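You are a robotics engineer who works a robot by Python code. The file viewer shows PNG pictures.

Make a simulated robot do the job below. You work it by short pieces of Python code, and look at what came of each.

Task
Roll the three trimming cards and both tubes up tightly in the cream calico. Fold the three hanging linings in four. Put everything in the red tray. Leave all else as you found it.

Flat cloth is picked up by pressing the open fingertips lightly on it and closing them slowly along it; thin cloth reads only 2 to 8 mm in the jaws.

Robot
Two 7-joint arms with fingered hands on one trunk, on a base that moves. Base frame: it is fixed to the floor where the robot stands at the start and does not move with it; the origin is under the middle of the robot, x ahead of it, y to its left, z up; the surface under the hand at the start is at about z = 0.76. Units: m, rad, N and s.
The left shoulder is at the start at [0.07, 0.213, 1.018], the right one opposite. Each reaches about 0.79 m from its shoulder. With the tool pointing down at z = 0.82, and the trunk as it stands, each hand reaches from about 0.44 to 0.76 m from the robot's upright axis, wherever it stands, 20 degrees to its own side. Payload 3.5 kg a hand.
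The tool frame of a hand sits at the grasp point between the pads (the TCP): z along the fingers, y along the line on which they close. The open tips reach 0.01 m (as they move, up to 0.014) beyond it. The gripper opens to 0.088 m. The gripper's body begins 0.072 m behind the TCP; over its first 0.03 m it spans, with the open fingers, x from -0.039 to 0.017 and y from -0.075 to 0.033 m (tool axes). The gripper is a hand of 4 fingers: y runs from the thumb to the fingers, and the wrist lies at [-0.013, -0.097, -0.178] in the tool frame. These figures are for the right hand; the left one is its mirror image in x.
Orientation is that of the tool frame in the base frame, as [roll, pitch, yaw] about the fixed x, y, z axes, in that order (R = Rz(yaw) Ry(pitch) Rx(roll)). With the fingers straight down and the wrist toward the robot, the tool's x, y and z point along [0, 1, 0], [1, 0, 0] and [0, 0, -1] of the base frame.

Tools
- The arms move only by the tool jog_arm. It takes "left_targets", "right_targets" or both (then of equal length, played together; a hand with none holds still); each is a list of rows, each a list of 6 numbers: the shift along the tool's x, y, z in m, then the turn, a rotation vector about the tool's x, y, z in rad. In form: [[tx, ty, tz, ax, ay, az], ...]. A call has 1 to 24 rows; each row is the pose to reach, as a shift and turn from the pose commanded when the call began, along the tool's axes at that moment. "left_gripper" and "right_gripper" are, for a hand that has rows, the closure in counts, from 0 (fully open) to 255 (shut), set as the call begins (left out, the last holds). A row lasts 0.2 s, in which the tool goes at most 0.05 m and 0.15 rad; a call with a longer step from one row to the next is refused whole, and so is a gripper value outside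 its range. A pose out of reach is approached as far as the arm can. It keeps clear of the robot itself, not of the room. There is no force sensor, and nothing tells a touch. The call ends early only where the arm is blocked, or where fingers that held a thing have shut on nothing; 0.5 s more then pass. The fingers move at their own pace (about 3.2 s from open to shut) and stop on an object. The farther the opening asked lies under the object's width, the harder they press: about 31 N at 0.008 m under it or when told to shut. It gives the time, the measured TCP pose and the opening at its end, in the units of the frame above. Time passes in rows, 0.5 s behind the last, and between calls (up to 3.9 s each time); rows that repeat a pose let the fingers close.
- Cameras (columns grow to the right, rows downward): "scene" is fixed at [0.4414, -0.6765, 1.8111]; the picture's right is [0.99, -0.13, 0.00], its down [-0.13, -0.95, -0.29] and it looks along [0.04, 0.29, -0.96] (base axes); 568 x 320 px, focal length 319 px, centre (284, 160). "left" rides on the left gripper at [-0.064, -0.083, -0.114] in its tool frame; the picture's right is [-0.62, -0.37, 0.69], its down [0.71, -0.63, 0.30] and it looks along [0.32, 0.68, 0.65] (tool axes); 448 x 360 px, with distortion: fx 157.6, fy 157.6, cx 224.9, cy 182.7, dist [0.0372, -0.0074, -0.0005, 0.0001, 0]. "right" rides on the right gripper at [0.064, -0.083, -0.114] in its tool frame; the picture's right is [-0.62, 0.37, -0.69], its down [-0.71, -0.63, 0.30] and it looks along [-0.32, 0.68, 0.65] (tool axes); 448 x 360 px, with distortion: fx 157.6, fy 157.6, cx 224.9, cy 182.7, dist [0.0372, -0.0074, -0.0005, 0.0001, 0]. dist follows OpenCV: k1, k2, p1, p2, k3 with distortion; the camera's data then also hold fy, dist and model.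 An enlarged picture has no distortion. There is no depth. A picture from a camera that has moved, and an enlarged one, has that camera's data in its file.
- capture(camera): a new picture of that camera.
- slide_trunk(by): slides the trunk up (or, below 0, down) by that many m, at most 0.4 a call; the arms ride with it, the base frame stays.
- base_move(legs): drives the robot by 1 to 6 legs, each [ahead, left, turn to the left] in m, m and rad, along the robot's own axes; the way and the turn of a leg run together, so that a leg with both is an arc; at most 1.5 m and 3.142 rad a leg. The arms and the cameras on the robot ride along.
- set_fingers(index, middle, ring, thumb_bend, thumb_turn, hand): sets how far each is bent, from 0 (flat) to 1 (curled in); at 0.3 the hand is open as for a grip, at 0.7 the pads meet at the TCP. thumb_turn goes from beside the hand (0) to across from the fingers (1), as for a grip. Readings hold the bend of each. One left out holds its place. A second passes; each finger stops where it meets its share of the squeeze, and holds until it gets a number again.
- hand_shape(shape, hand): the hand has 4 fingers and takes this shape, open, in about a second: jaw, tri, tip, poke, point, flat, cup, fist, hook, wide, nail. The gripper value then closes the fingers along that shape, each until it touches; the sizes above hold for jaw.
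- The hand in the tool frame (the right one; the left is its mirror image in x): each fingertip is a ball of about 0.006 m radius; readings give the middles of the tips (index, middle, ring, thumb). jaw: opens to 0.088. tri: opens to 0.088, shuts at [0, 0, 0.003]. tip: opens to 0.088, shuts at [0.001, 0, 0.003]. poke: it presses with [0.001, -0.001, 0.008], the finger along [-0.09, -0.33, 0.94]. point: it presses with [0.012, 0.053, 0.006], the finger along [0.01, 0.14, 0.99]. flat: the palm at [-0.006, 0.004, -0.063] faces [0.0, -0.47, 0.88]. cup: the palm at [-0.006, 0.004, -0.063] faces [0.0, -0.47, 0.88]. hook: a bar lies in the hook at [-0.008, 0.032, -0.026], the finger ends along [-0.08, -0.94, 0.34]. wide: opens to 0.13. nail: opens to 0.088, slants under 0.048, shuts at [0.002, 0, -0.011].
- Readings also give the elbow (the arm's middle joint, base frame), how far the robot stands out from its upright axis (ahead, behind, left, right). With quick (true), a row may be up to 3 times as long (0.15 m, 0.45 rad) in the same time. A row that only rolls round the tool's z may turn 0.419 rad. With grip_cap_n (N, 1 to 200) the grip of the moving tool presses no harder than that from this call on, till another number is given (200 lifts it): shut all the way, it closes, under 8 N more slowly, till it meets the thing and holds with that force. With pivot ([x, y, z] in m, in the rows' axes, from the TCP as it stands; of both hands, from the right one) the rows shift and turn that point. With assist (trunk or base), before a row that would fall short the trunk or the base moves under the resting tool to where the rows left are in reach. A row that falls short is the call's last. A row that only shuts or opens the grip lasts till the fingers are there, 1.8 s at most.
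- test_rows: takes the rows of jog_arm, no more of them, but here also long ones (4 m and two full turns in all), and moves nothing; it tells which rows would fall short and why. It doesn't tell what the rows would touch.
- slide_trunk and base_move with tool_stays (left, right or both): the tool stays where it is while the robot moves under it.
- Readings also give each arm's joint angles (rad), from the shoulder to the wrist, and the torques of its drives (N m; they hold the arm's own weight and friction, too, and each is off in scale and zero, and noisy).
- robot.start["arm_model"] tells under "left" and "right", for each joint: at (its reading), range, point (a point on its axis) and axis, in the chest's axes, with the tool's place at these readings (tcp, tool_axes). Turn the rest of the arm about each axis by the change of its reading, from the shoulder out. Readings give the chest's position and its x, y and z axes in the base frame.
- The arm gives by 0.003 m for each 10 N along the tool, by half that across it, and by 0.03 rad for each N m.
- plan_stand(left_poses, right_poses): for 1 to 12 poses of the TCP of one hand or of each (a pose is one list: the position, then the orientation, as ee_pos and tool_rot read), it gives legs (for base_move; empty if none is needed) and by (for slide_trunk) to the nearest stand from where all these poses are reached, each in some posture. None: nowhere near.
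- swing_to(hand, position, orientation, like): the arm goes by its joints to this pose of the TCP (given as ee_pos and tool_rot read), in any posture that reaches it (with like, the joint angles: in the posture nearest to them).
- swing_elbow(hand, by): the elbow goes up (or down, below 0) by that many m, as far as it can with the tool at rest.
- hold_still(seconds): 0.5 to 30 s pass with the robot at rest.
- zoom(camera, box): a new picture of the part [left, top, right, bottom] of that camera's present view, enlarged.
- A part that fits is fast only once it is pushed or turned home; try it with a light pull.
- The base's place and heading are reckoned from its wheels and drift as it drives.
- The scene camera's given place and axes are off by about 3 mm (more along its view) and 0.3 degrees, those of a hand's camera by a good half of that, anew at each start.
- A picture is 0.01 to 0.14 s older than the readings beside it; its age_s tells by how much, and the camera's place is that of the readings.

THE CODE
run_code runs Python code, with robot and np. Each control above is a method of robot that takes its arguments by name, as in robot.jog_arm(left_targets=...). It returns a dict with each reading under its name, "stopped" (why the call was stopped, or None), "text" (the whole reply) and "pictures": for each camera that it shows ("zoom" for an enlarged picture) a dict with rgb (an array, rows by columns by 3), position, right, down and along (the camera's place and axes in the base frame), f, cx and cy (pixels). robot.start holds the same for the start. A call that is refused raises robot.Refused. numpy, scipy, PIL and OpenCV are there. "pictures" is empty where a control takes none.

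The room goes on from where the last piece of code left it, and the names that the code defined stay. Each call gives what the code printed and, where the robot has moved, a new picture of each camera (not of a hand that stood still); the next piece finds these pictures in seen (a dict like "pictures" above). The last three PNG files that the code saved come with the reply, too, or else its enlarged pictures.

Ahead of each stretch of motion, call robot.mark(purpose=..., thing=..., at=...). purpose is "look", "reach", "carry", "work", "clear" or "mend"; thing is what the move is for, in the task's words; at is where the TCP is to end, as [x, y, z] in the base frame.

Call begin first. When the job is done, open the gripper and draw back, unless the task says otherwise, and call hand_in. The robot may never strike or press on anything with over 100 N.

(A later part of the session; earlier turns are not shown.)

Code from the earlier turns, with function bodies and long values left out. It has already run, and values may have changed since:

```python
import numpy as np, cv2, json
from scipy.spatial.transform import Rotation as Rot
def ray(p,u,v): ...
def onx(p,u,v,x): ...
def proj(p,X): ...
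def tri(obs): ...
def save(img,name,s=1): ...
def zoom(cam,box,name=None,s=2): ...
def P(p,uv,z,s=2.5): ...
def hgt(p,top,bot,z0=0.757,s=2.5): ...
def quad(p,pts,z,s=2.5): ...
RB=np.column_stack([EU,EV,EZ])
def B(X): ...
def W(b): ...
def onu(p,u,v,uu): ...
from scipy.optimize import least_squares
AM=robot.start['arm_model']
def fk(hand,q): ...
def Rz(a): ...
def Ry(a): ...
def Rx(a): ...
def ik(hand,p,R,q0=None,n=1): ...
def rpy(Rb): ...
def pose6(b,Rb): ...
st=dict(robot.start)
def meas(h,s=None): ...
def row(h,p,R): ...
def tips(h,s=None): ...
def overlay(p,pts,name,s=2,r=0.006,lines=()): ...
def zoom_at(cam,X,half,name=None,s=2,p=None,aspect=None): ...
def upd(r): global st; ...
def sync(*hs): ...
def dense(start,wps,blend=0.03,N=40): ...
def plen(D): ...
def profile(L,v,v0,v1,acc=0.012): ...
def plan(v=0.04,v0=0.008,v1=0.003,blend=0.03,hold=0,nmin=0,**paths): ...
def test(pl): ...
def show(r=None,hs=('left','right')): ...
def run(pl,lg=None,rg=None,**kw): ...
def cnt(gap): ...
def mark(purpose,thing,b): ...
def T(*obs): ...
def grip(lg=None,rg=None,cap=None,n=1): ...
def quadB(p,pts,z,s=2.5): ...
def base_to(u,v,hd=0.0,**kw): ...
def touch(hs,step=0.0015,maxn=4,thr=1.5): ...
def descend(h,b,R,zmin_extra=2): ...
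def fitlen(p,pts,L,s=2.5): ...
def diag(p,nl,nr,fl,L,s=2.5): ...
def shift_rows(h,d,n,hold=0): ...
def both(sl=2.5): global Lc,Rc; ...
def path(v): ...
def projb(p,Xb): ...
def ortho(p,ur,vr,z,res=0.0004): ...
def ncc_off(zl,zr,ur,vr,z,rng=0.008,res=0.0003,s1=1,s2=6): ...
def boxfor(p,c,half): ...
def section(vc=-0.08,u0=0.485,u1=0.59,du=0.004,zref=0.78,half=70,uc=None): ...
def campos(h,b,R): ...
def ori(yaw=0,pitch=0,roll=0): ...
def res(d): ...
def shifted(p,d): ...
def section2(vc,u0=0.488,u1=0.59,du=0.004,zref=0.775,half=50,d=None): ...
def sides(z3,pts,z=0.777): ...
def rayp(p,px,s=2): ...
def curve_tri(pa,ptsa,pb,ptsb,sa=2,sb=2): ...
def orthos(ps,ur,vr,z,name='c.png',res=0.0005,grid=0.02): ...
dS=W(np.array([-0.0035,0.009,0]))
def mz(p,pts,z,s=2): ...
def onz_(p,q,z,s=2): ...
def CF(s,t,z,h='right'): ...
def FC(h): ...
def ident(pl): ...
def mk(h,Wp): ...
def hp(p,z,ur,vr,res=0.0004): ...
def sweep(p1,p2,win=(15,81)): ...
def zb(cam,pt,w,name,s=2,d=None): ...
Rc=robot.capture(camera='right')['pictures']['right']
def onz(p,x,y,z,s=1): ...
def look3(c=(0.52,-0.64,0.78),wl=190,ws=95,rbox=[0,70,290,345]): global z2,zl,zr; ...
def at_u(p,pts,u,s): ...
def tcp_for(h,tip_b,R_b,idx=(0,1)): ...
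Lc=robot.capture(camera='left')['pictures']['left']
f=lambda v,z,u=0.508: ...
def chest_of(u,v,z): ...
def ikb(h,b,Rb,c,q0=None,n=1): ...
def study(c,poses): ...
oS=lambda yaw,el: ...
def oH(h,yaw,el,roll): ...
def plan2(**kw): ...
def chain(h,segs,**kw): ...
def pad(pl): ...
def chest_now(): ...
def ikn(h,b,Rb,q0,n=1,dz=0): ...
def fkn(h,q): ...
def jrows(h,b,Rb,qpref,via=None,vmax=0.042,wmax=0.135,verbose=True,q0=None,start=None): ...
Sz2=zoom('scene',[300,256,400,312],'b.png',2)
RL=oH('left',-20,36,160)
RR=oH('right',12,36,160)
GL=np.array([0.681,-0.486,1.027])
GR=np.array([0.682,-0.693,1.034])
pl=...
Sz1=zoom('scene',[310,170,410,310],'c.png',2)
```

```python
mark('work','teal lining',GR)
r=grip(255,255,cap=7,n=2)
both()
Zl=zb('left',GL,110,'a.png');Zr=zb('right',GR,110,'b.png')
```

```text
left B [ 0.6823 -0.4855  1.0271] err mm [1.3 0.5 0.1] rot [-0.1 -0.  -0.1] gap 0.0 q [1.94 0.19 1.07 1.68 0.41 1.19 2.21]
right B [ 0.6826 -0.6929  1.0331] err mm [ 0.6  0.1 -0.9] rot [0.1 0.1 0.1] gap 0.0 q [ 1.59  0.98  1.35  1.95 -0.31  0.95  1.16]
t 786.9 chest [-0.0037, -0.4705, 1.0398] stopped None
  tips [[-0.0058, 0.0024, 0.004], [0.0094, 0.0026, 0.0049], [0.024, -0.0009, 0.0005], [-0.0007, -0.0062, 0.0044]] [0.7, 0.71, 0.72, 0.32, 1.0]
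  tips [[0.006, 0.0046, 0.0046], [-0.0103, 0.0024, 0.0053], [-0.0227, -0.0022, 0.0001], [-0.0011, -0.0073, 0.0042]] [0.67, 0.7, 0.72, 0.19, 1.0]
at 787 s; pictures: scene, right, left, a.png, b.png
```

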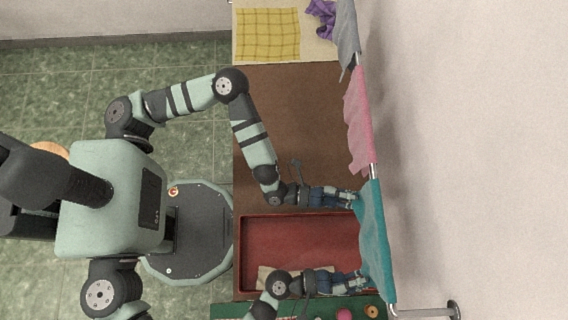

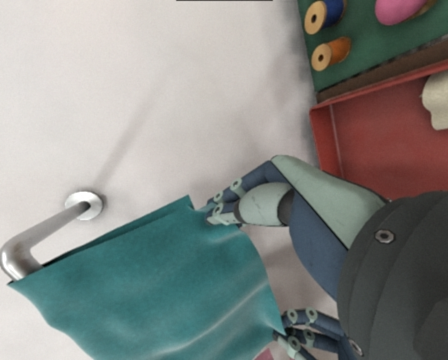

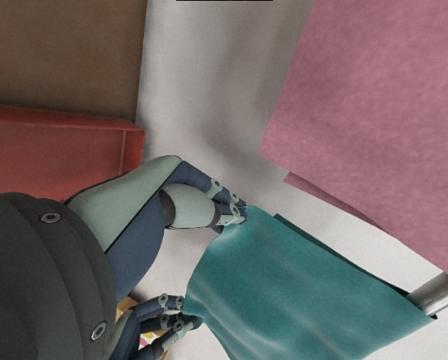

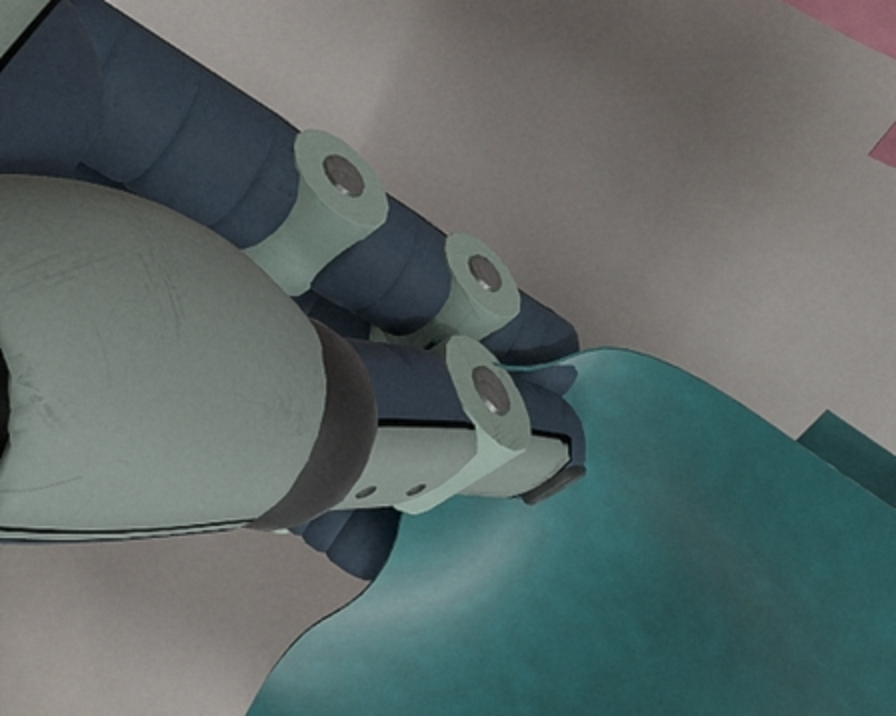

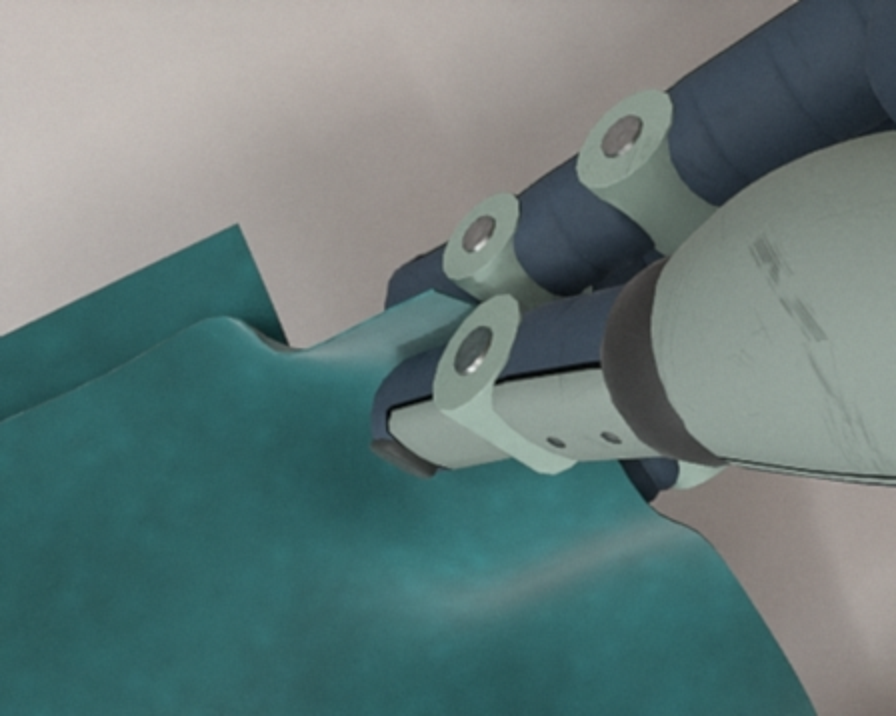

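```python
top=np.array([0.475,0,1.405])
RL2=oH('left',-20,38,160);RR2=oH('right',12,38,160)
pl=plan(v=0.03,v0=0.006,v1=0.004,blend=0.06,left=[((0.585,-0.486,1.085),RL),((0.53,-0.486,1.25),RL),((0.475,-0.485,1.405),RL2)],right=[((0.585,-0.693,1.09),RR),((0.53,-0.693,1.25),RR),((0.475,-0.693,1.405),RR2)])
r=test(pl)
assert 'every row' in r['text']
mark('carry','teal lining',(0.475,-0.693,1.405))
r=run(pl)
both()
print(st['left_fingertips'],st['right_fingertips'])
```

```text
18 rows: every row is in reach
left B [ 0.4755 -0.4836  1.4046] err mm [ 0.5  1.4 -0.4] rot [-0.4 -0.1  0.1] gap 0.0 q [ 1.91 -0.07  2.35  1.72 -0.73  1.96 -0.14]
right B [ 0.4749 -0.6943  1.4041] err mm [-0.1 -1.3 -0.9] rot [-0.1 -0.1  0. ] gap 0.0 q [2.86 0.83 1.57 1.9  1.4  0.29 2.33]
t 792.3 chest [-0.0052, -0.4707, 1.0396] stopped None
[[-0.0058, 0.0024, 0.004], [0.0094, 0.0026, 0.0049], [0.0238, -0.0021, -0.0004], [-0.0007, -0.0062, 0.0044]] [[0.006, 0.0046, 0.0046], [-0.0102, 0.0031, 0.0059], [-0.0227, -0.0022, 0.0001], [-0.0011, -0.0073, 0.0042]]
at 792 s; pictures: scene, right, left, a.png, b.png
```

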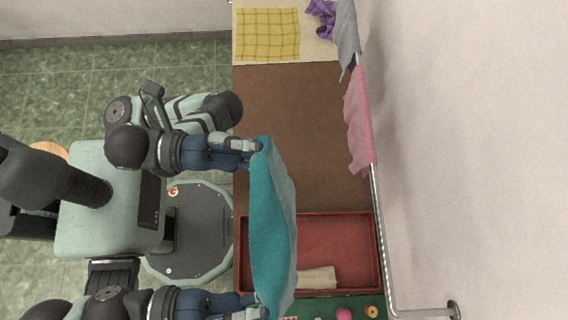

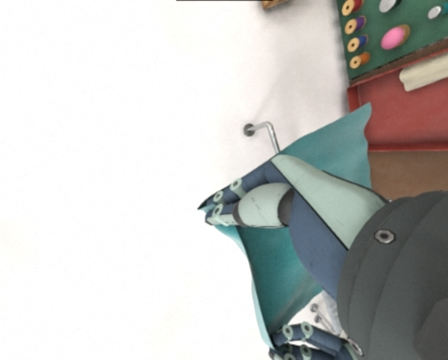

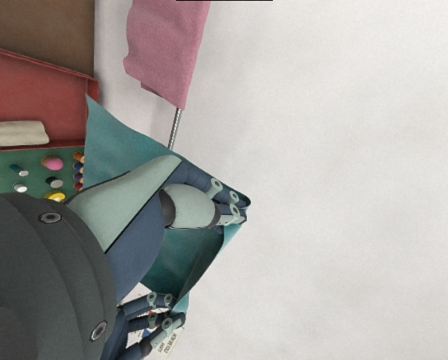

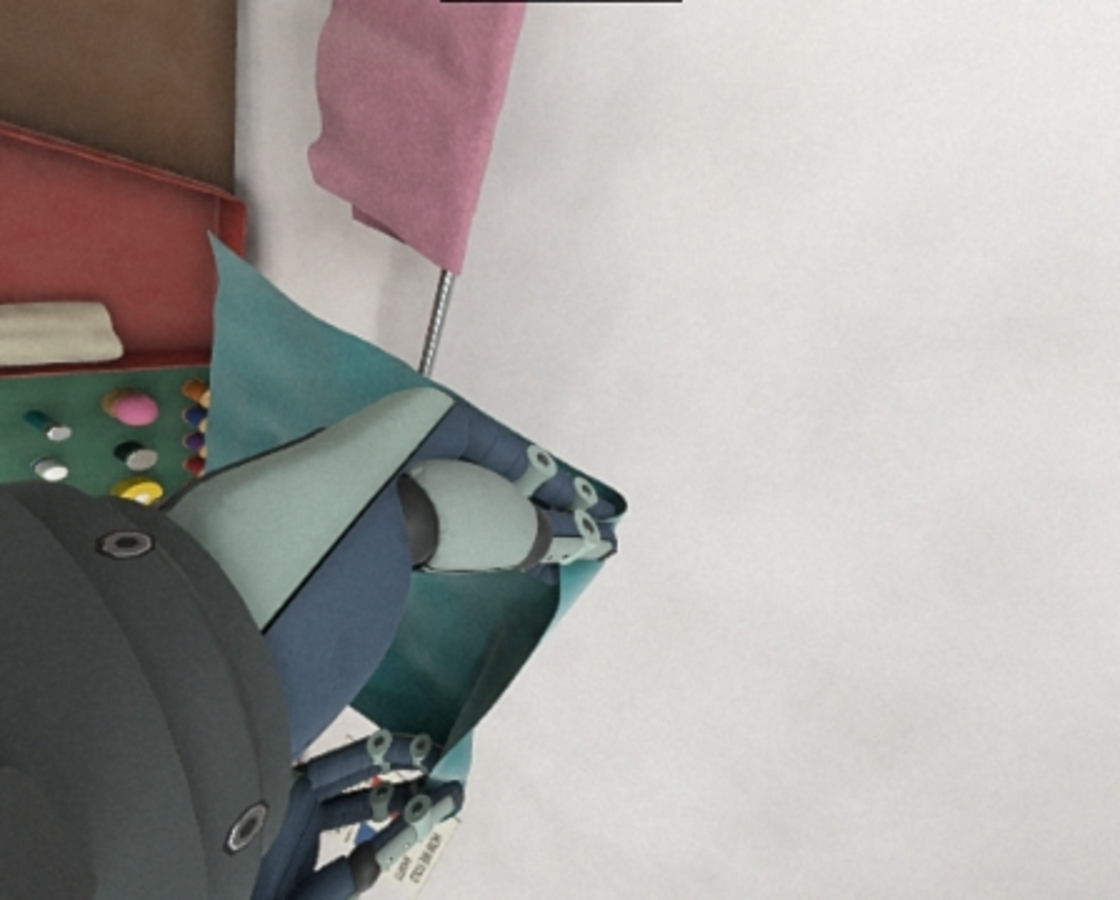

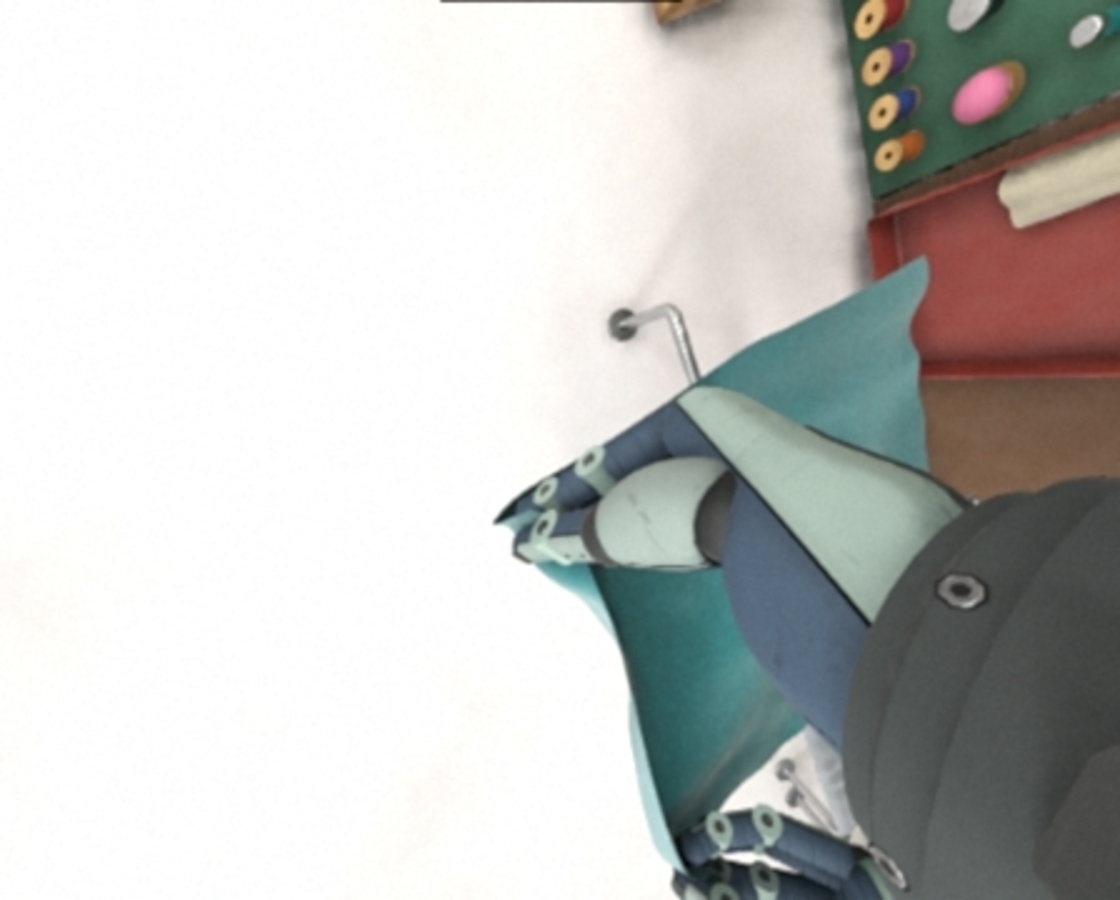

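```python
Sz=zoom('scene',[170,120,400,320],'c.png',2)
both()
print(Sz['rgb'].shape, B(Sz['position']))
def ray(p,x,y,s):
    # direction in the bench frame
    X=onz(p,x,y,0.76,s);c=B(np.array(p['position']));return c,(np.array(X)-c)/np.linalg.norm(np.array(X)-c)
c,d=ray(Lc,208,231,2.5)
for z in (1.06,1.08,1.10,1.12): print('L',(c+d*(z-c[2])/d[2]).round(3))
c,d=ray(Rc,925,256,2.5)
for z in (1.06,1.08,1.10,1.12): print('R',(c+d*(z-c[2])/d[2]).round(3))
```

```text
(320, 568, 3) [ 0.4976 -0.6363  1.8111]
L [ 0.558 -0.472  1.06 ]
L [ 0.546 -0.468  1.08 ]
L [ 0.534 -0.464  1.1  ]
L [ 0.522 -0.46   1.12 ]
R [ 0.551 -0.699  1.06 ]
R [ 0.538 -0.702  1.08 ]
R [ 0.526 -0.705  1.1  ]
R [ 0.514 -0.709  1.12 ]
at 795 s; pictures: c.png, a.png, b.png
```

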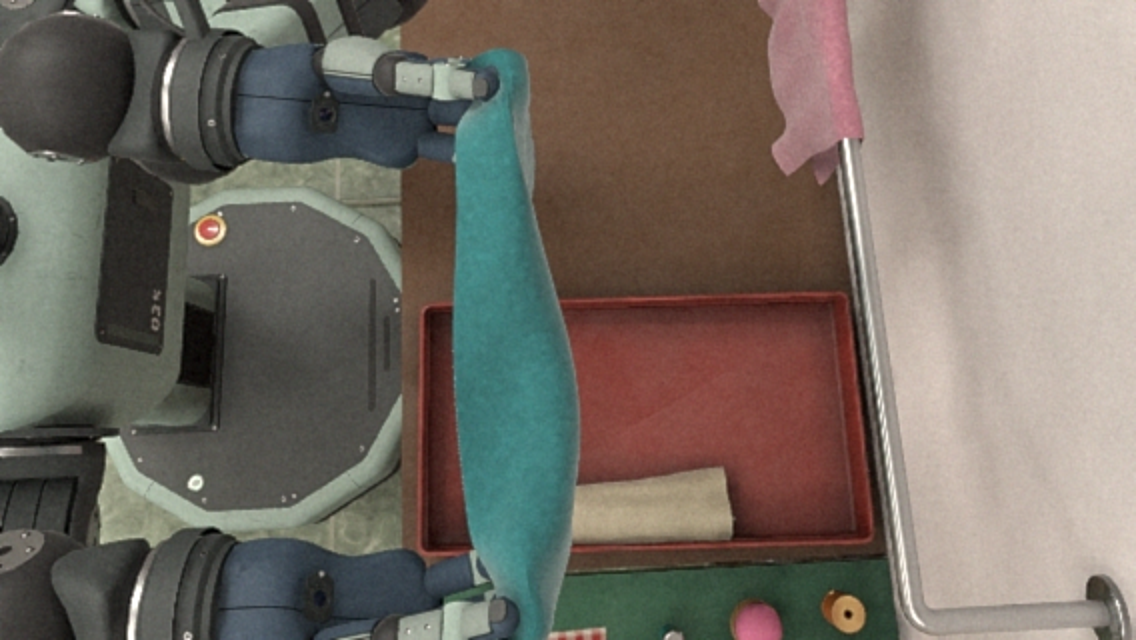

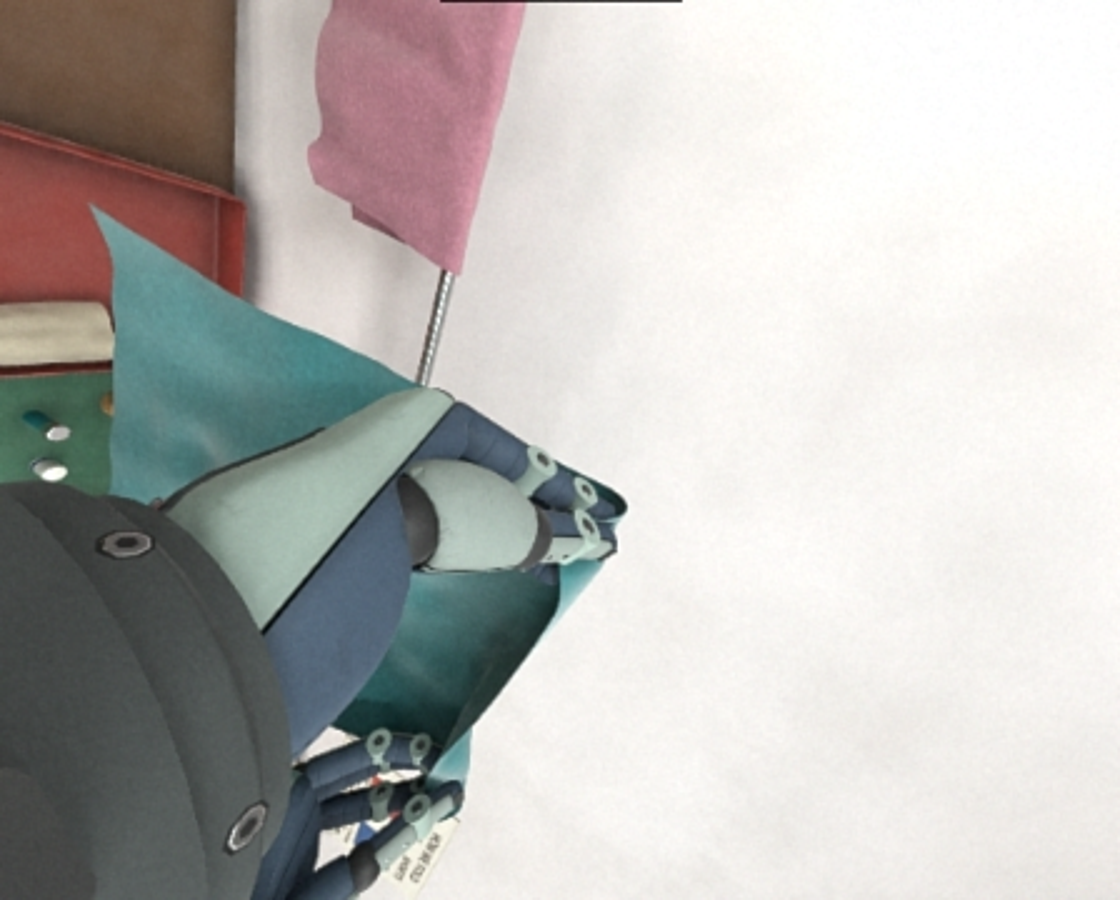

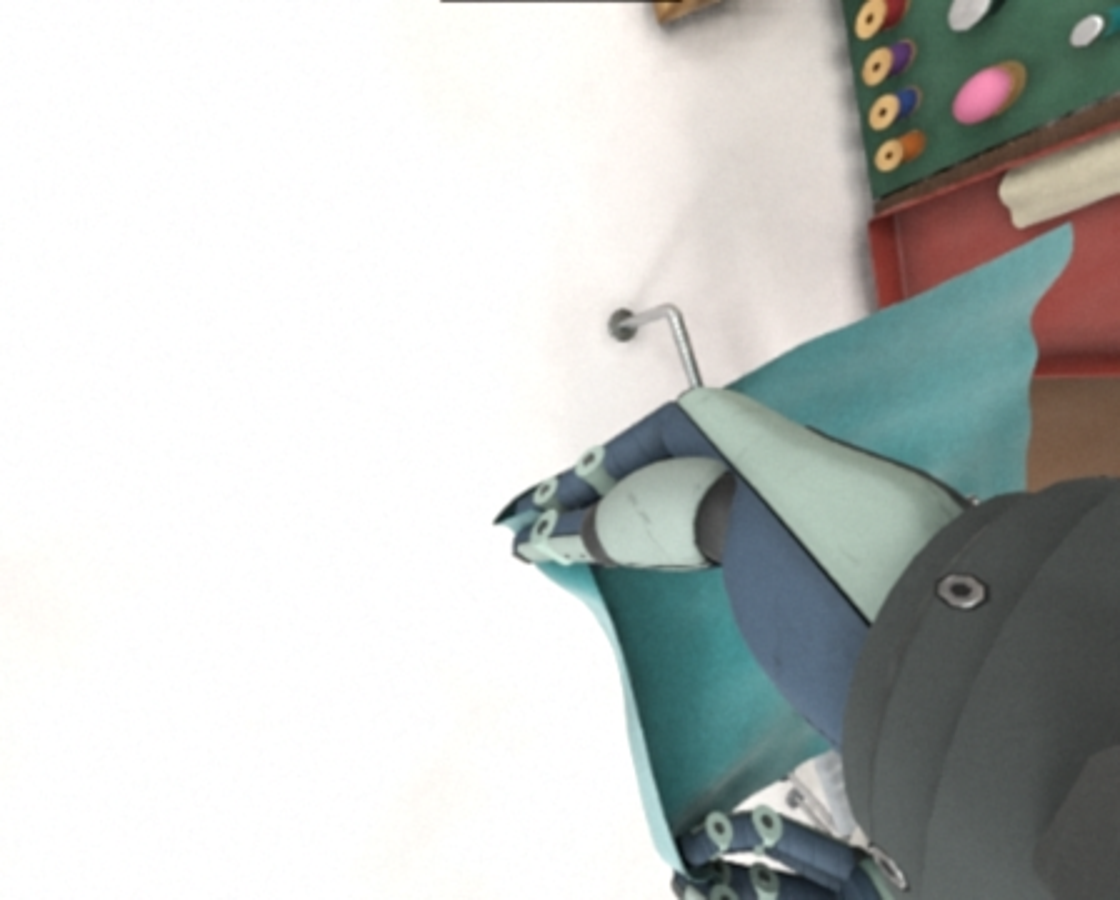

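```python
Lp,Rp=Lc,Rc
for p,xy,n in ((Lp,(90,203),'L'),(Rp,(1070,223),'R')):
    c,d=ray(p,*xy,2.5)
    for z in (1.06,1.08,1.10,1.12): print(n,(c+d*(z-c[2])/d[2]).round(3))
both()
print(np.abs(Lc['rgb'].astype(float)-Lp['rgb']).mean())
```

```text
L [ 0.498 -0.47   1.06 ]
L [ 0.489 -0.466  1.08 ]
L [ 0.48  -0.462  1.1  ]
L [ 0.472 -0.458  1.12 ]
R [ 0.481 -0.695  1.06 ]
R [ 0.472 -0.699  1.08 ]
R [ 0.464 -0.702  1.1  ]
R [ 0.455 -0.705  1.12 ]
9.068239500661376
at 795 s; pictures: a.png, b.png
```

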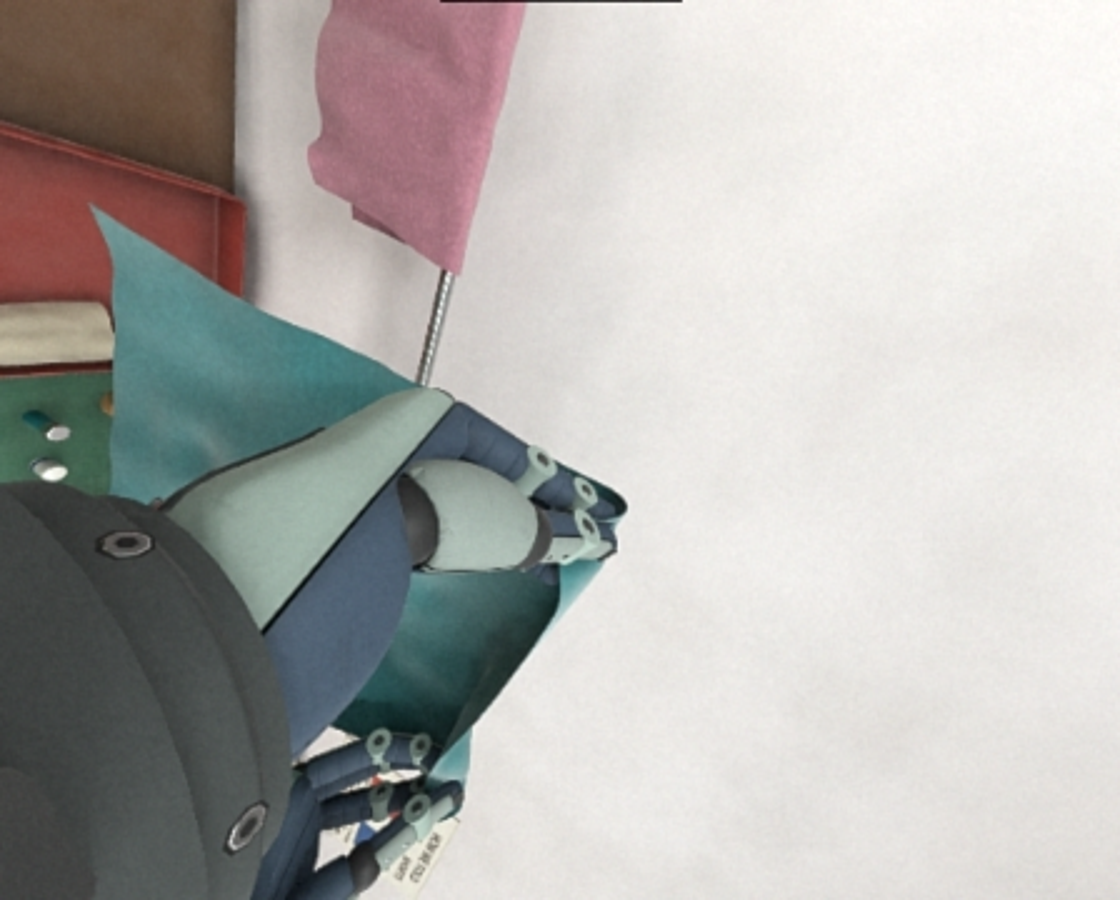

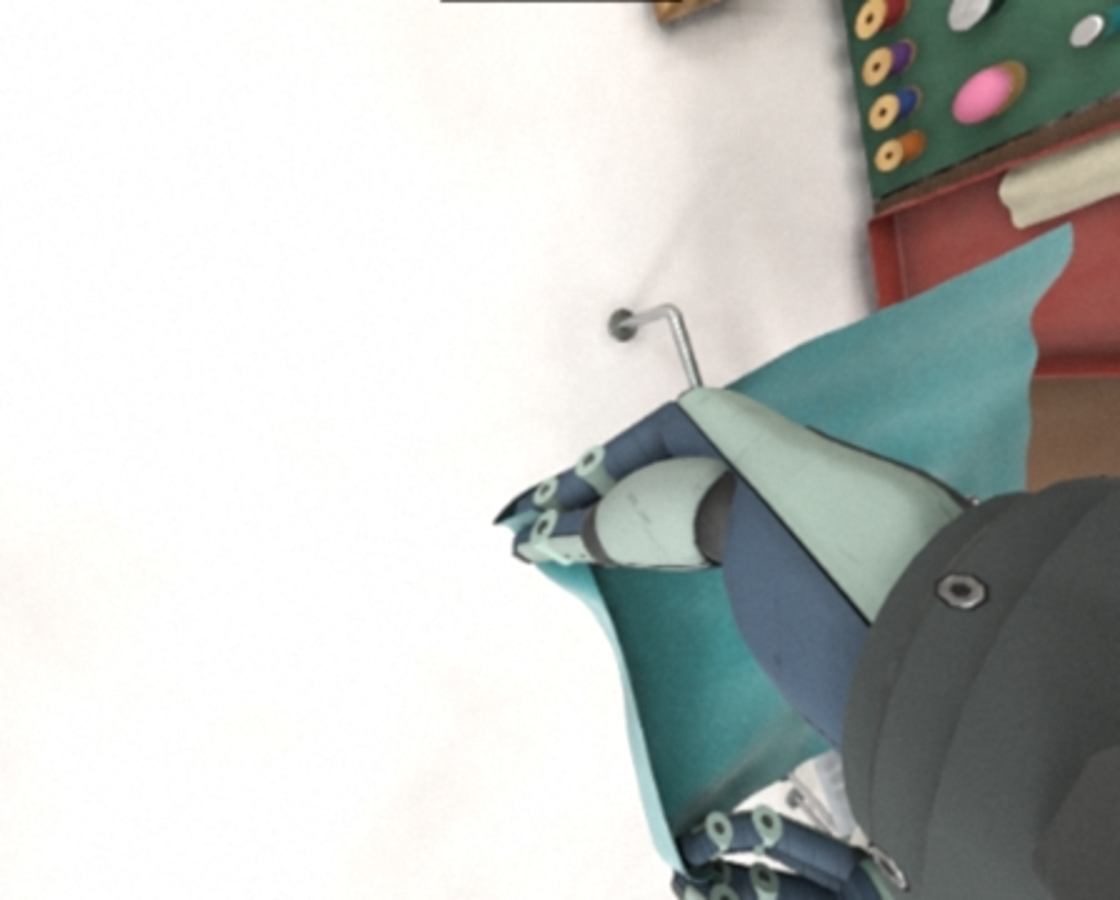

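```python
HP=np.array([[x,y,z] for x in (-0.032,0.014) for (y,z) in ((0.012,0.003),(0.022,-0.018),(0.030,-0.04),(0.036,-0.07))]+[[x,y,z] for x in (-0.039,0.02) for (y,z) in ((0.033,-0.075),(0.025,-0.10),(-0.01,-0.13),(-0.05,-0.18))])
def hpts(h,b,R):
    P=HP*np.array([1 if h=='right' else -1,1,1]);return np.array(b)+P@(RB.T@R).T
def slay(vc,u0,sep=0.208,Lh=0.308,yl=-10,yr=28,rl=160,rr=155,elf=-20):
    out={}
    for h,s,y,ro in (('left',1,yl,rl),('right',-1,yr,rr)):
        v=vc+s*sep/2
        out[h]=[((u0-0.035,v,0.759+Lh+0.02),oH(h,y,25,ro)),((u0+0.02,v,0.759+Lh-0.025),oH(h,y,20,ro)),((u0+0.16,v,0.759+Lh-0.175),oH(h,y,0,ro),0.015),((u0+0.06,v,0.82),oH(h,y,-15,ro)),((u0+0.022,v,0.792),oH(h,y,elf,ro))]
    return out
for vc in (-0.32,):
  for u0 in (0.46,0.49,0.52):
    for (yl,yr,rl,rr) in ((-10,28,160,155),(-20,35,160,150),(-25,28,150,145)):
        P=slay(vc,u0,yl=yl,yr=yr,rl=rl,rr=rr)
        p2=plan(v=0.04,**P)
        print(vc,u0,yl,yr,rl,rr,end=' ');test(p2)
print(hpts('right',*P['right'][-1]).round(3))
```

```text
-0.32 0.46 -10 28 160 155 25 rows: left hand would fall short: row 3, 4, 5, 6, 7, 8, 9, 10, 11, 12, 13, 14, 15, 17 (row 3: joint 3, 6 at its end (1 is at the shoulder); short by 0.025 m and 0.017 rad; another posture of the arm reaches the last pose; with assist the robot looks for a place from which the rows are in reach) | right hand would fall short: row 6, 7, 8, 9, 10, 11, 12, 13, 14, 15, 16, 17, 18, 19, 20, 21, 22, 23, 24 (row 6: joint 5, 7 at its end (1 is at the shoulder); short by 0.01 m and 0.0 rad; another posture of the arm reaches the last pose; with assist the robot looks for a place from which the rows are in reach)
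-0.32 0.46 -20 35 160 150 25 rows: left hand would fall short: row 3, 4, 5, 6, 7, 8, 9, 10, 11, 12, 13, 14, 15, 16, 17, 18, 19, 20 (row 3: joint 3, 6 at its end (1 is at the shoulder); short by 0.021 m and 0.017 rad; another posture of the arm reaches the last pose; with assist the robot looks for a place from which the rows are in reach) | right hand would fall short: row 7, 8, 9, 10, 11, 12, 13, 14, 15 (row 7: joint 5, 7 at its end (1 is at the shoulder); short by 0.031 m and 0.017 rad; another posture of the arm reaches the last pose; with assist the robot looks for a place from which the rows are in reach)
-0.32 0.46 -25 28 150 145 25 rows: left hand would fall short: row 3, 4, 5, 6, 7, 8, 9, 10, 11, 12, 13, 14, 15, 16, 17, 18, 19, 20, 21, 22, 23, 24 (row 3: joint 3, 6 at its end (1 is at the shoulder); short by 0.013 m and 0.017 rad; another posture of the arm reaches the last pose; with assist the robot looks for a place from which the rows are in reach) | right hand would fall short: row 6, 7, 8, 9, 10, 11, 12, 13, 14, 15, 16, 17, 18, 19, 20, 21, 22, 23, 24 (row 6: joint 1, 5, 7 at its end (1 is at the shoulder); short by 0.011 m and 0.0 rad; another posture of the arm reaches the last pose; with assist the robot looks for a place from which the rows are in reach)
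-0.32 0.49 -10 28 160 155 25 rows: left hand would fall short: row 3, 4, 5, 6, 7, 8, 9, 10, 11, 12, 13, 14, 16, 17, 18 (row 3: joint 3, 6 at its end (1 is at the shoulder); short by 0.013 m and 0.017 rad; another posture of the arm reaches the last pose; with assist the robot looks for a place from which the rows are in reach) | right hand would fall short: row 7, 8, 9, 10, 11, 12, 13, 14, 15 (row 7: joint 5, 7 at its end (1 is at the shoulder); short by 0.039 m and 0.035 rad; another posture of the arm reaches the last pose; with assist the robot looks for a place from which the rows are in reach)
-0.32 0.49 -20 35 160 150 25 rows: left hand would fall short: row 3, 4, 5, 6, 7, 8, 9, 10, 11, 12, 13, 14, 15, 16, 17, 18, 19, 20, 21 (row 3: joint 3, 6 at its end (1 is at the shoulder); short by 0.011 m and 0.017 rad; another posture of the arm reaches the last pose; with assist the robot looks for a place from which the rows are in reach) | right hand would fall short: row 7, 8, 9, 10, 11, 12, 13, 14 (row 7: joint 5, 7 at its end (1 is at the shoulder); short by 0.016 m and 0.017 rad; another posture of the arm reaches the last pose; with assist the robot looks for a place from which the rows are in reach)
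-0.32 0.49 -25 28 150 145 25 rows: left hand would fall short: row 4, 5, 6, 7, 8, 9, 10, 11, 12, 13, 14, 15, 16, 17, 18, 19, 20, 21, 22 (row 4: joint 3, 6 at its end (1 is at the shoulder); short by 0.04 m and 0.035 rad; another posture of the arm reaches the last pose; with assist the robot looks for a place from which the rows are in reach) | right hand would fall short: row 7, 8, 9, 10, 11, 12, 13, 14, 15, 16 (row 7: joint 5, 7 at its end (1 is at the shoulder); short by 0.041 m and 0.035 rad; another posture of the arm reaches the last pose; with assist the robot looks for a place from which the rows are in reach)
-0.32 0.52 -10 28 160 155 25 rows: left hand would fall short: row 4, 5, 6, 7, 8, 9, 10, 11, 12, 13, 15, 16, 17, 18, 19 (row 4: joint 3, 6 at its end (1 is at the shoulder); short by 0.04 m and 0.035 rad; another posture of the arm reaches the last pose; with assist the robot looks for a place from which the rows are in reach) | right hand would fall short: row 7, 8, 9, 10, 11, 12, 13, 14 (row 7: joint 5, 7 at its end (1 is at the shoulder); short by 0.021 m and 0.0 rad; another posture of the arm reaches the last pose; with assist the robot looks for a place from which the rows are in reach)
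-0.32 0.52 -20 35 160 150 25 rows: left hand would fall short: row 4, 5, 6, 7, 8, 9, 10, 11, 12, 13, 14, 15, 16, 17, 18, 19, 20, 21, 22, 23 (row 4: joint 3, 6 at its end (1 is at the shoulder); short by 0.03 m and 0.017 rad; another posture of the arm reaches the last pose; with assist the robot looks for a place from which the rows are in reach) | right hand would fall short: row 8, 9, 10, 11, 12, 13 (row 8: joint 5, 7 at its end (1 is at the shoulder); short by 0.031 m and 0.017 rad; another posture of the arm reaches the last pose; with assist the robot looks for a place from which the rows are in reach)
-0.32 0.52 -25 28 150 145 25 rows: left hand would fall short: row 4, 5, 6, 7, 8, 9, 10, 11, 12, 13, 14, 15, 16, 17, 18, 19, 20, 21, 22, 23, 24 (row 4: joint 3, 6 at its end (1 is at the shoulder); short by 0.02 m and 0.017 rad; another posture of the arm reaches the last pose; with assist the robot looks for a place from which the rows are in reach) | right hand would fall short: row 7, 8, 9, 10, 11, 12, 13, 14, 15 (row 7: joint 5, 7 at its end (1 is at the shoulder); short by 0.028 m and 0.017 rad; another posture of the arm reaches the last pose; with assist the robot looks for a place from which the rows are in reach)
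[[ 0.526 -0.411  0.764]
 [ 0.51  -0.429  0.764]
 [ 0.493 -0.445  0.765]
 [ 0.47  -0.464  0.771]
 [ 0.554 -0.438  0.789]
 [ 0.538 -0.455  0.789]
 [ 0.521 -0.472  0.79 ]
 [ 0.498 -0.491  0.796]
 [ 0.462 -0.461  0.771]
 [ 0.441 -0.468  0.786]
 [ 0.415 -0.461  0.823]
 [ 0.372 -0.462  0.871]
 [ 0.498 -0.495  0.803]
 [ 0.477 -0.503  0.818]
 [ 0.451 -0.496  0.855]
 [ 0.408 -0.496  0.903]]
at 795 s; pictures: scene
```

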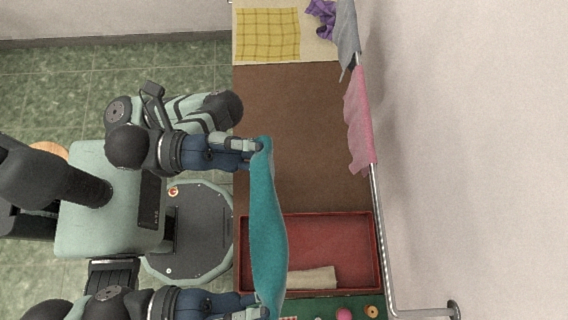

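```python
LO,HI=np.array(AM['left']['range']).T
def ikm(h,b,Rb,c,q0):
    """IK that keeps away from the limits"""
    p=np.array(b)-c
    def f(q):
        a,Ra,_=fk(h,q);m=np.minimum(q-LO,HI-q)
        return np.r_[(a-p)*10,2*Rot.from_matrix(Ra@Rb.T).as_rotvec(),0.05*np.maximum(0,0.6-m),0.002*(q-q0)]
    r=least_squares(f,np.clip(q0,LO+0.03,HI-0.03),bounds=(LO+0.02,HI-0.02),max_nfev=60)
    q=r.x;m=np.minimum(q-LO,HI-q)
    return np.linalg.norm(r.fun[:6])/10,q,m.min(),m.argmin()+1
qG={'left':np.array([1.94,0.19,1.07,1.68,0.41,1.19,2.21]),'right':np.array([1.59,0.98,1.35,1.95,-0.31,0.95,1.16])}
for bv in (-0.47,-0.40,-0.33):
  for (yl,yr,rl,rr) in ((-10,28,160,155),(0,30,160,145),(-5,15,155,150)):
    P=slay(-0.32,0.49,yl=yl,yr=yr,rl=rl,rr=rr);c=chest_of(-0.005,bv,1.04)
    s=''
    for h in P:
        q=qG[h];s+=' '+h[0]+':'
        for w in P[h]:
            e,q,m,j=ikm(h,w[0],w[1],c,q);s+=' %.2f(j%d)%s'%(m,j,'!%.3f'%e if e>0.002 else '')
    print(bv,yl,yr,rl,rr,s)
print(chest_now()[0], B([*st['robot x, y, heading'][:2],0]), st['trunk travel left (down, up)'])
```

```text
-0.47 -10 28 160 155  l: 0.02(j5)!0.045 0.03(j4) 0.71(j4) 0.43(j4) 0.34(j4) r: 0.16(j6) 0.34(j4) 0.58(j5) 0.36(j6) 0.27(j6)
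-0.47 0 30 160 145  l: 0.02(j5)!0.046 0.02(j7)!0.013 0.59(j5) 0.31(j7) 0.22(j7) r: 0.12(j6) 0.32(j6) 0.59(j2) 0.38(j6) 0.29(j6)
-0.47 -5 15 155 150  l: 0.02(j5)!0.046 0.02(j7)!0.005 0.62(j7) 0.44(j4) 0.35(j4) r: 0.02(j6)!0.022 0.07(j6) 0.44(j2) 0.22(j6) 0.14(j6)
-0.4 -10 28 160 155  l: 0.02(j4)!0.046 0.02(j7)!0.011 0.65(j5) 0.36(j7) 0.25(j7) r: 0.02(j4) 0.19(j4) 0.54(j5) 0.49(j7) 0.37(j7)
-0.4 0 30 160 145  l: 0.02(j6)!0.030 0.08(j4) 0.20(j3) 0.18(j6) 0.12(j6) r: 0.02(j4) 0.19(j4) 0.60(j3) 0.39(j6) 0.31(j6)
-0.4 -5 15 155 150  l: 0.02(j6)!0.033 0.06(j4) 0.12(j3) 0.23(j6) 0.16(j6) r: 0.02(j6)!0.015 0.11(j6) 0.47(j3) 0.23(j6) 0.15(j6)
-0.33 -10 28 160 155  l: 0.02(j6)!0.019 0.11(j4) 0.13(j3) 0.22(j6) 0.15(j6) r: 0.02(j5)!0.032 0.08(j4) 0.58(j5) 0.48(j4) 0.40(j4)
-0.33 0 30 160 145  l: 0.02(j6)!0.026 0.02(j6) 0.45(j6) 0.14(j6) 0.08(j6) r: 0.02(j5)!0.033 0.08(j4) 0.60(j3) 0.47(j4) 0.38(j4)
-0.33 -5 15 155 150  l: 0.02(j6)!0.021 0.08(j6) 0.44(j3) 0.18(j6) 0.11(j6) r: 0.02(j6)!0.014 0.13(j4) 0.25(j3) 0.26(j6) 0.19(j6)
[ 0.035  -0.4694  1.0396] [ 0.0307 -0.4694  0.    ] [-0.603, 0.237]
at 795 s; pictures: none, as the robot has not moved
```

```python
print(st['stands out'])
c=chest_now()[0]
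import itertools
res={}
for h,v in (('left',-0.216),('right',-0.424)):
    out=[]
    for yaw,el,ro in itertools.product((-50,-35,-20,0,20) if h=='left' else (20,35,50,65),(0,20,40,60),(120,140,160,180)):
        e,q,m,j=ikm(h,(0.445,v,1.085),oH(h,yaw,el,ro),c,qG[h])
        out.append((round(m-e*20,2),yaw,el,ro,j,q.round(2).tolist()))
    out.sort(reverse=True)
    for o in out[:10]: print(h,o)
```

```text
[0.45, 0.26, 0.27, 0.47]
left (np.float64(0.24), -50, 0, 180, np.int64(5), [2.38, 1.54, 1.6, 2.19, 1.22, -0.58, 1.75])
left (np.float64(0.19), -50, 20, 180, np.int64(4), [2.37, 1.82, 1.4, 2.32, 0.79, -0.48, 1.71])
left (np.float64(0.17), -50, 0, 160, np.int64(4), [2.06, 1.58, 1.97, 2.34, 1.22, -0.37, 1.59])
left (np.float64(0.15), -35, 0, 180, np.int64(4), [2.39, 1.52, 1.69, 2.37, 1.28, -0.39, 2.1])
left (np.float64(0.14), -50, 40, 180, np.int64(4), [2.29, 1.97, 1.11, 2.37, 0.3, -0.41, 1.56])
left (np.float64(0.06), -50, 20, 160, np.int64(4), [2.37, 1.87, 1.42, 2.46, 0.8, -0.22, 1.51])
left (np.float64(0.02), -50, 40, 160, np.int64(4), [1.93, 1.97, 1.29, 2.49, 0.07, -0.12, 1.28])
left (np.float64(0.02), -50, 0, 140, np.int64(4), [2.03, 1.64, 2.0, 2.49, 1.16, -0.14, 1.4])
left (np.float64(-0.01), -35, 0, 160, np.int64(4), [2.42, 1.48, 1.72, 2.49, 1.36, -0.2, 1.97])
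left (np.float64(-0.02), -20, 0, 180, np.int64(4), [2.47, 1.39, 1.69, 2.49, 1.4, -0.24, 2.49])
right (np.float64(0.3), 65, 0, 180, np.int64(4), [2.12, 0.7, 1.73, 2.21, 0.88, -0.14, 2.29])
right (np.float64(0.3), 50, 60, 120, np.int64(4), [0.34, -0.05, 1.97, 2.21, -0.96, 0.14, -1.05])
right (np.float64(0.24), 35, 60, 140, np.int64(2), [0.28, -0.16, 1.97, 2.23, -1.0, 0.19, -1.04])
right (np.float64(0.23), 65, 60, 120, np.int64(4), [0.5, 0.19, 1.92, 2.28, -0.89, 0.29, -0.68])
right (np.float64(0.22), 50, 0, 180, np.int64(4), [2.35, 0.59, 1.59, 2.29, 0.92, 0.01, 2.68])
right (np.float64(0.2), 65, 60, 180, np.int64(4), [1.55, 0.68, 1.12, 2.32, -0.88, 0.26, 1.09])
right (np.float64(0.2), 65, 0, 160, np.int64(4), [2.31, 0.65, 1.57, 2.31, 0.88, 0.07, 2.18])
right (np.float64(0.18), 50, 60, 140, np.int64(4), [0.44, 0.09, 1.95, 2.33, -0.92, 0.4, -0.69])
right (np.float64(0.18), 20, 60, 180, np.int64(4), [0.34, -0.09, 1.96, 2.33, -0.98, 0.43, -0.59])
right (np.float64(0.17), 50, 0, 160, np.int64(4), [2.5, 0.45, 1.5, 2.34, 1.02, 0.14, 2.62])
at 795 s; pictures: none, as the robot has not moved
```

```python
Sz=zoom('scene',[0,100,200,260],'a.png',2)
S0=robot.start['pictures']['scene'];save(S0['rgb'],'b.png',2)
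for z in (0.0,0.45,0.55): print(z,[np.round(onz(S0,x,y,z,2),3) for x,y in ((138,315),(100,283),(60,290))])
```

```text
0.0 [array([-0.753, -0.003,  0.   ]), array([-0.883,  0.104,  0.   ]), array([-1.   ,  0.087,  0.   ])]
0.45 [array([-0.442, -0.161,  0.45 ]), array([-0.54, -0.08,  0.45]), array([-0.628, -0.093,  0.45 ])]
0.55 [array([-0.373, -0.196,  0.55 ]), array([-0.464, -0.121,  0.55 ]), array([-0.545, -0.132,  0.55 ])]
at 795 s; pictures: a.png, b.png
```

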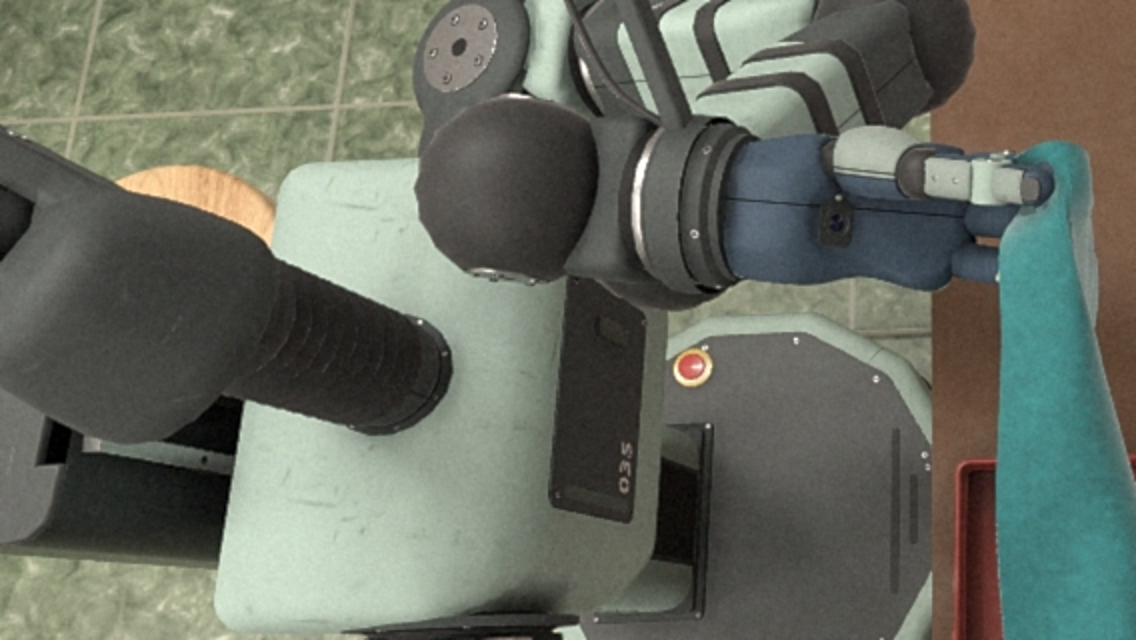

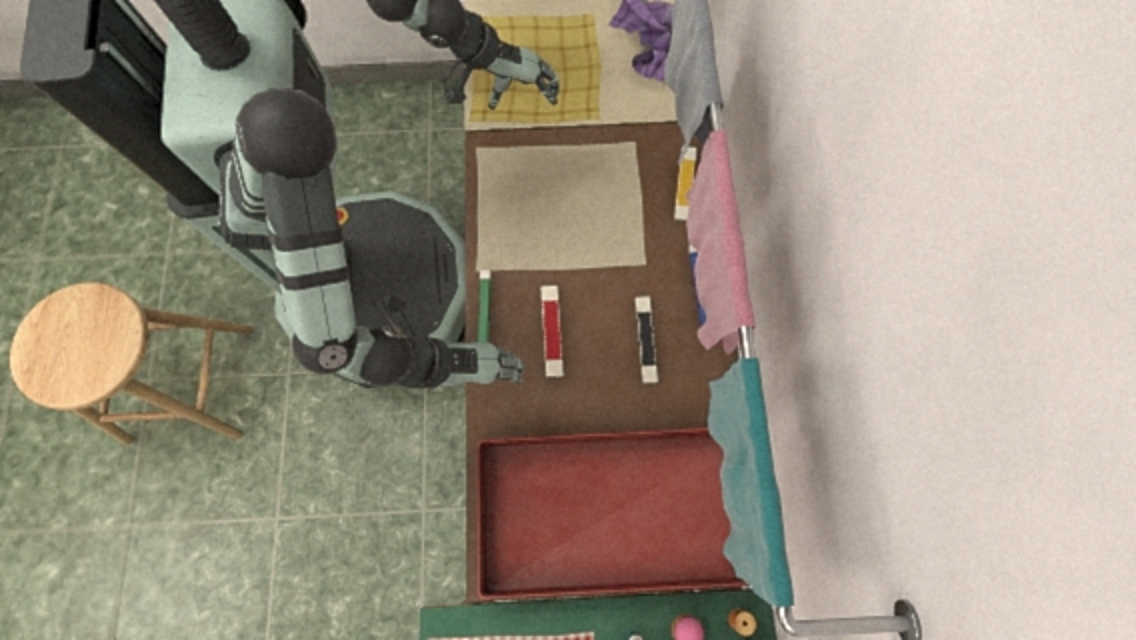

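```python
F=[np.array(onz(S0,x,y,0,2)) for x,y in ((250,330),(240,435),(133,441))];print(np.round(F,3));cen=(F[0]+F[2])/2;print(cen)
for z in (0.35,0.4,0.45,0.5): print(z,np.round(onz(S0,79,346,z,2),3),np.round(onz(S0,148,335,z,2),3))
print(robot.start['stands out'])
for bu,cz in ((0.03,1.04),(0.03,0.92),(0.03,1.2),(-0.05,1.04),(-0.05,1.15),(-0.08,1.04)):
  for u0 in (0.46,0.50):
    P=slay(-0.31,u0,yl=-15,yr=28,rl=160,rr=155);c=chest_of(bu,-0.40,cz)
    s=''
    for h in P:
        q=qG[h];s+=' '+h[0]+':'
        for w in P[h]:
            e,q,m,j=ikm(h,w[0],w[1],c,q);s+=' %.2f(j%d)%s'%(m,j,'!%.3f'%e if e>0.002 else '')
    print(bu,cz,u0,s)
```

```text
[[-0.416 -0.066  0.   ]
 [-0.413 -0.374  0.   ]
 [-0.711 -0.376  0.   ]]
[-0.5635 -0.221   0.    ]
0.35 [-0.639 -0.197  0.35 ] [-0.48  -0.177  0.35 ]
0.4 [-0.6   -0.212  0.4  ] [-0.447 -0.193  0.4  ]
0.45 [-0.561 -0.227  0.45 ] [-0.413 -0.209  0.45 ]
0.5 [-0.522 -0.242  0.5  ] [-0.38  -0.224  0.5  ]
[0.52, 0.26, 0.27, 0.51]
0.03 1.04 0.46  l: 0.02(j5)!0.093 0.02(j5)!0.060 0.43(j4) 0.17(j4) 0.09(j4) r: 0.02(j6)!0.040 0.02(j4)!0.005 0.28(j3) 0.24(j6) 0.18(j6)
0.03 1.04 0.5  l: 0.02(j5)!0.067 0.02(j4)!0.024 0.61(j4) 0.33(j4) 0.24(j4) r: 0.02(j4)!0.011 0.12(j4) 0.05(j3) 0.30(j6) 0.23(j6)
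0.03 0.92 0.46  l: 0.02(j4)!0.025 0.02(j5)!0.012 0.43(j4) 0.11(j4) 0.02(j4)!0.004 r: 0.02(j6)!0.036 0.02(j6)!0.013 0.20(j6) 0.02(j6)!0.018 0.02(j6)!0.031
0.03 0.92 0.5  l: 0.02(j5)!0.006 0.10(j4) 0.60(j5) 0.28(j4) 0.17(j4) r: 0.02(j6)!0.017 0.02(j6) 0.16(j3) 0.02(j6)!0.004 0.02(j6)!0.020
0.03 1.2 0.46  l: 0.02(j6)!0.066 0.02(j4)!0.016 0.67(j4) 0.50(j4) 0.48(j4) r: 0.02(j4)!0.012 0.16(j4) 0.59(j3) 0.68(j4) 0.66(j6)
0.03 1.2 0.5  l: 0.02(j5)!0.040 0.07(j4) 0.60(j7) 0.60(j7) 0.60(j4) r: 0.06(j4) 0.28(j4) 0.60(j3) 0.63(j3) 0.68(j3)
-0.05 1.04 0.46  l: 0.02(j5)!0.034 0.08(j4) 0.77(j4) 0.50(j4) 0.41(j4) r: 0.08(j4) 0.27(j4) 0.60(j3) 0.52(j5) 0.43(j7)
-0.05 1.04 0.5  l: 0.03(j4) 0.25(j4) 0.89(j5) 0.63(j5) 0.58(j4) r: 0.21(j4) 0.42(j4) 0.60(j3) 0.56(j2) 0.50(j2)
-0.05 1.15 0.46  l: 0.02(j5)!0.031 0.13(j4) 0.61(j7) 0.60(j7) 0.60(j7) r: 0.10(j4) 0.32(j4) 0.76(j2) 0.60(j5) 0.56(j3)
-0.05 1.15 0.5  l: 0.04(j4) 0.27(j4) 0.60(j7) 0.60(j7) 0.60(j7) r: 0.24(j4) 0.46(j4) 0.60(j3) 0.60(j3) 0.60(j3)
-0.08 1.04 0.46  l: 0.02(j4)!0.006 0.20(j4) 0.90(j5) 0.62(j4) 0.53(j4) r: 0.18(j4) 0.38(j4) 0.60(j3) 0.55(j2) 0.51(j2)
-0.08 1.04 0.5  l: 0.16(j4) 0.37(j4) 0.84(j5) 0.60(j5) 0.60(j5) r: 0.33(j4) 0.17(j3) 0.60(j3) 0.57(j2) 0.52(j2)
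at 795 s; pictures: none, as the robot has not moved
```

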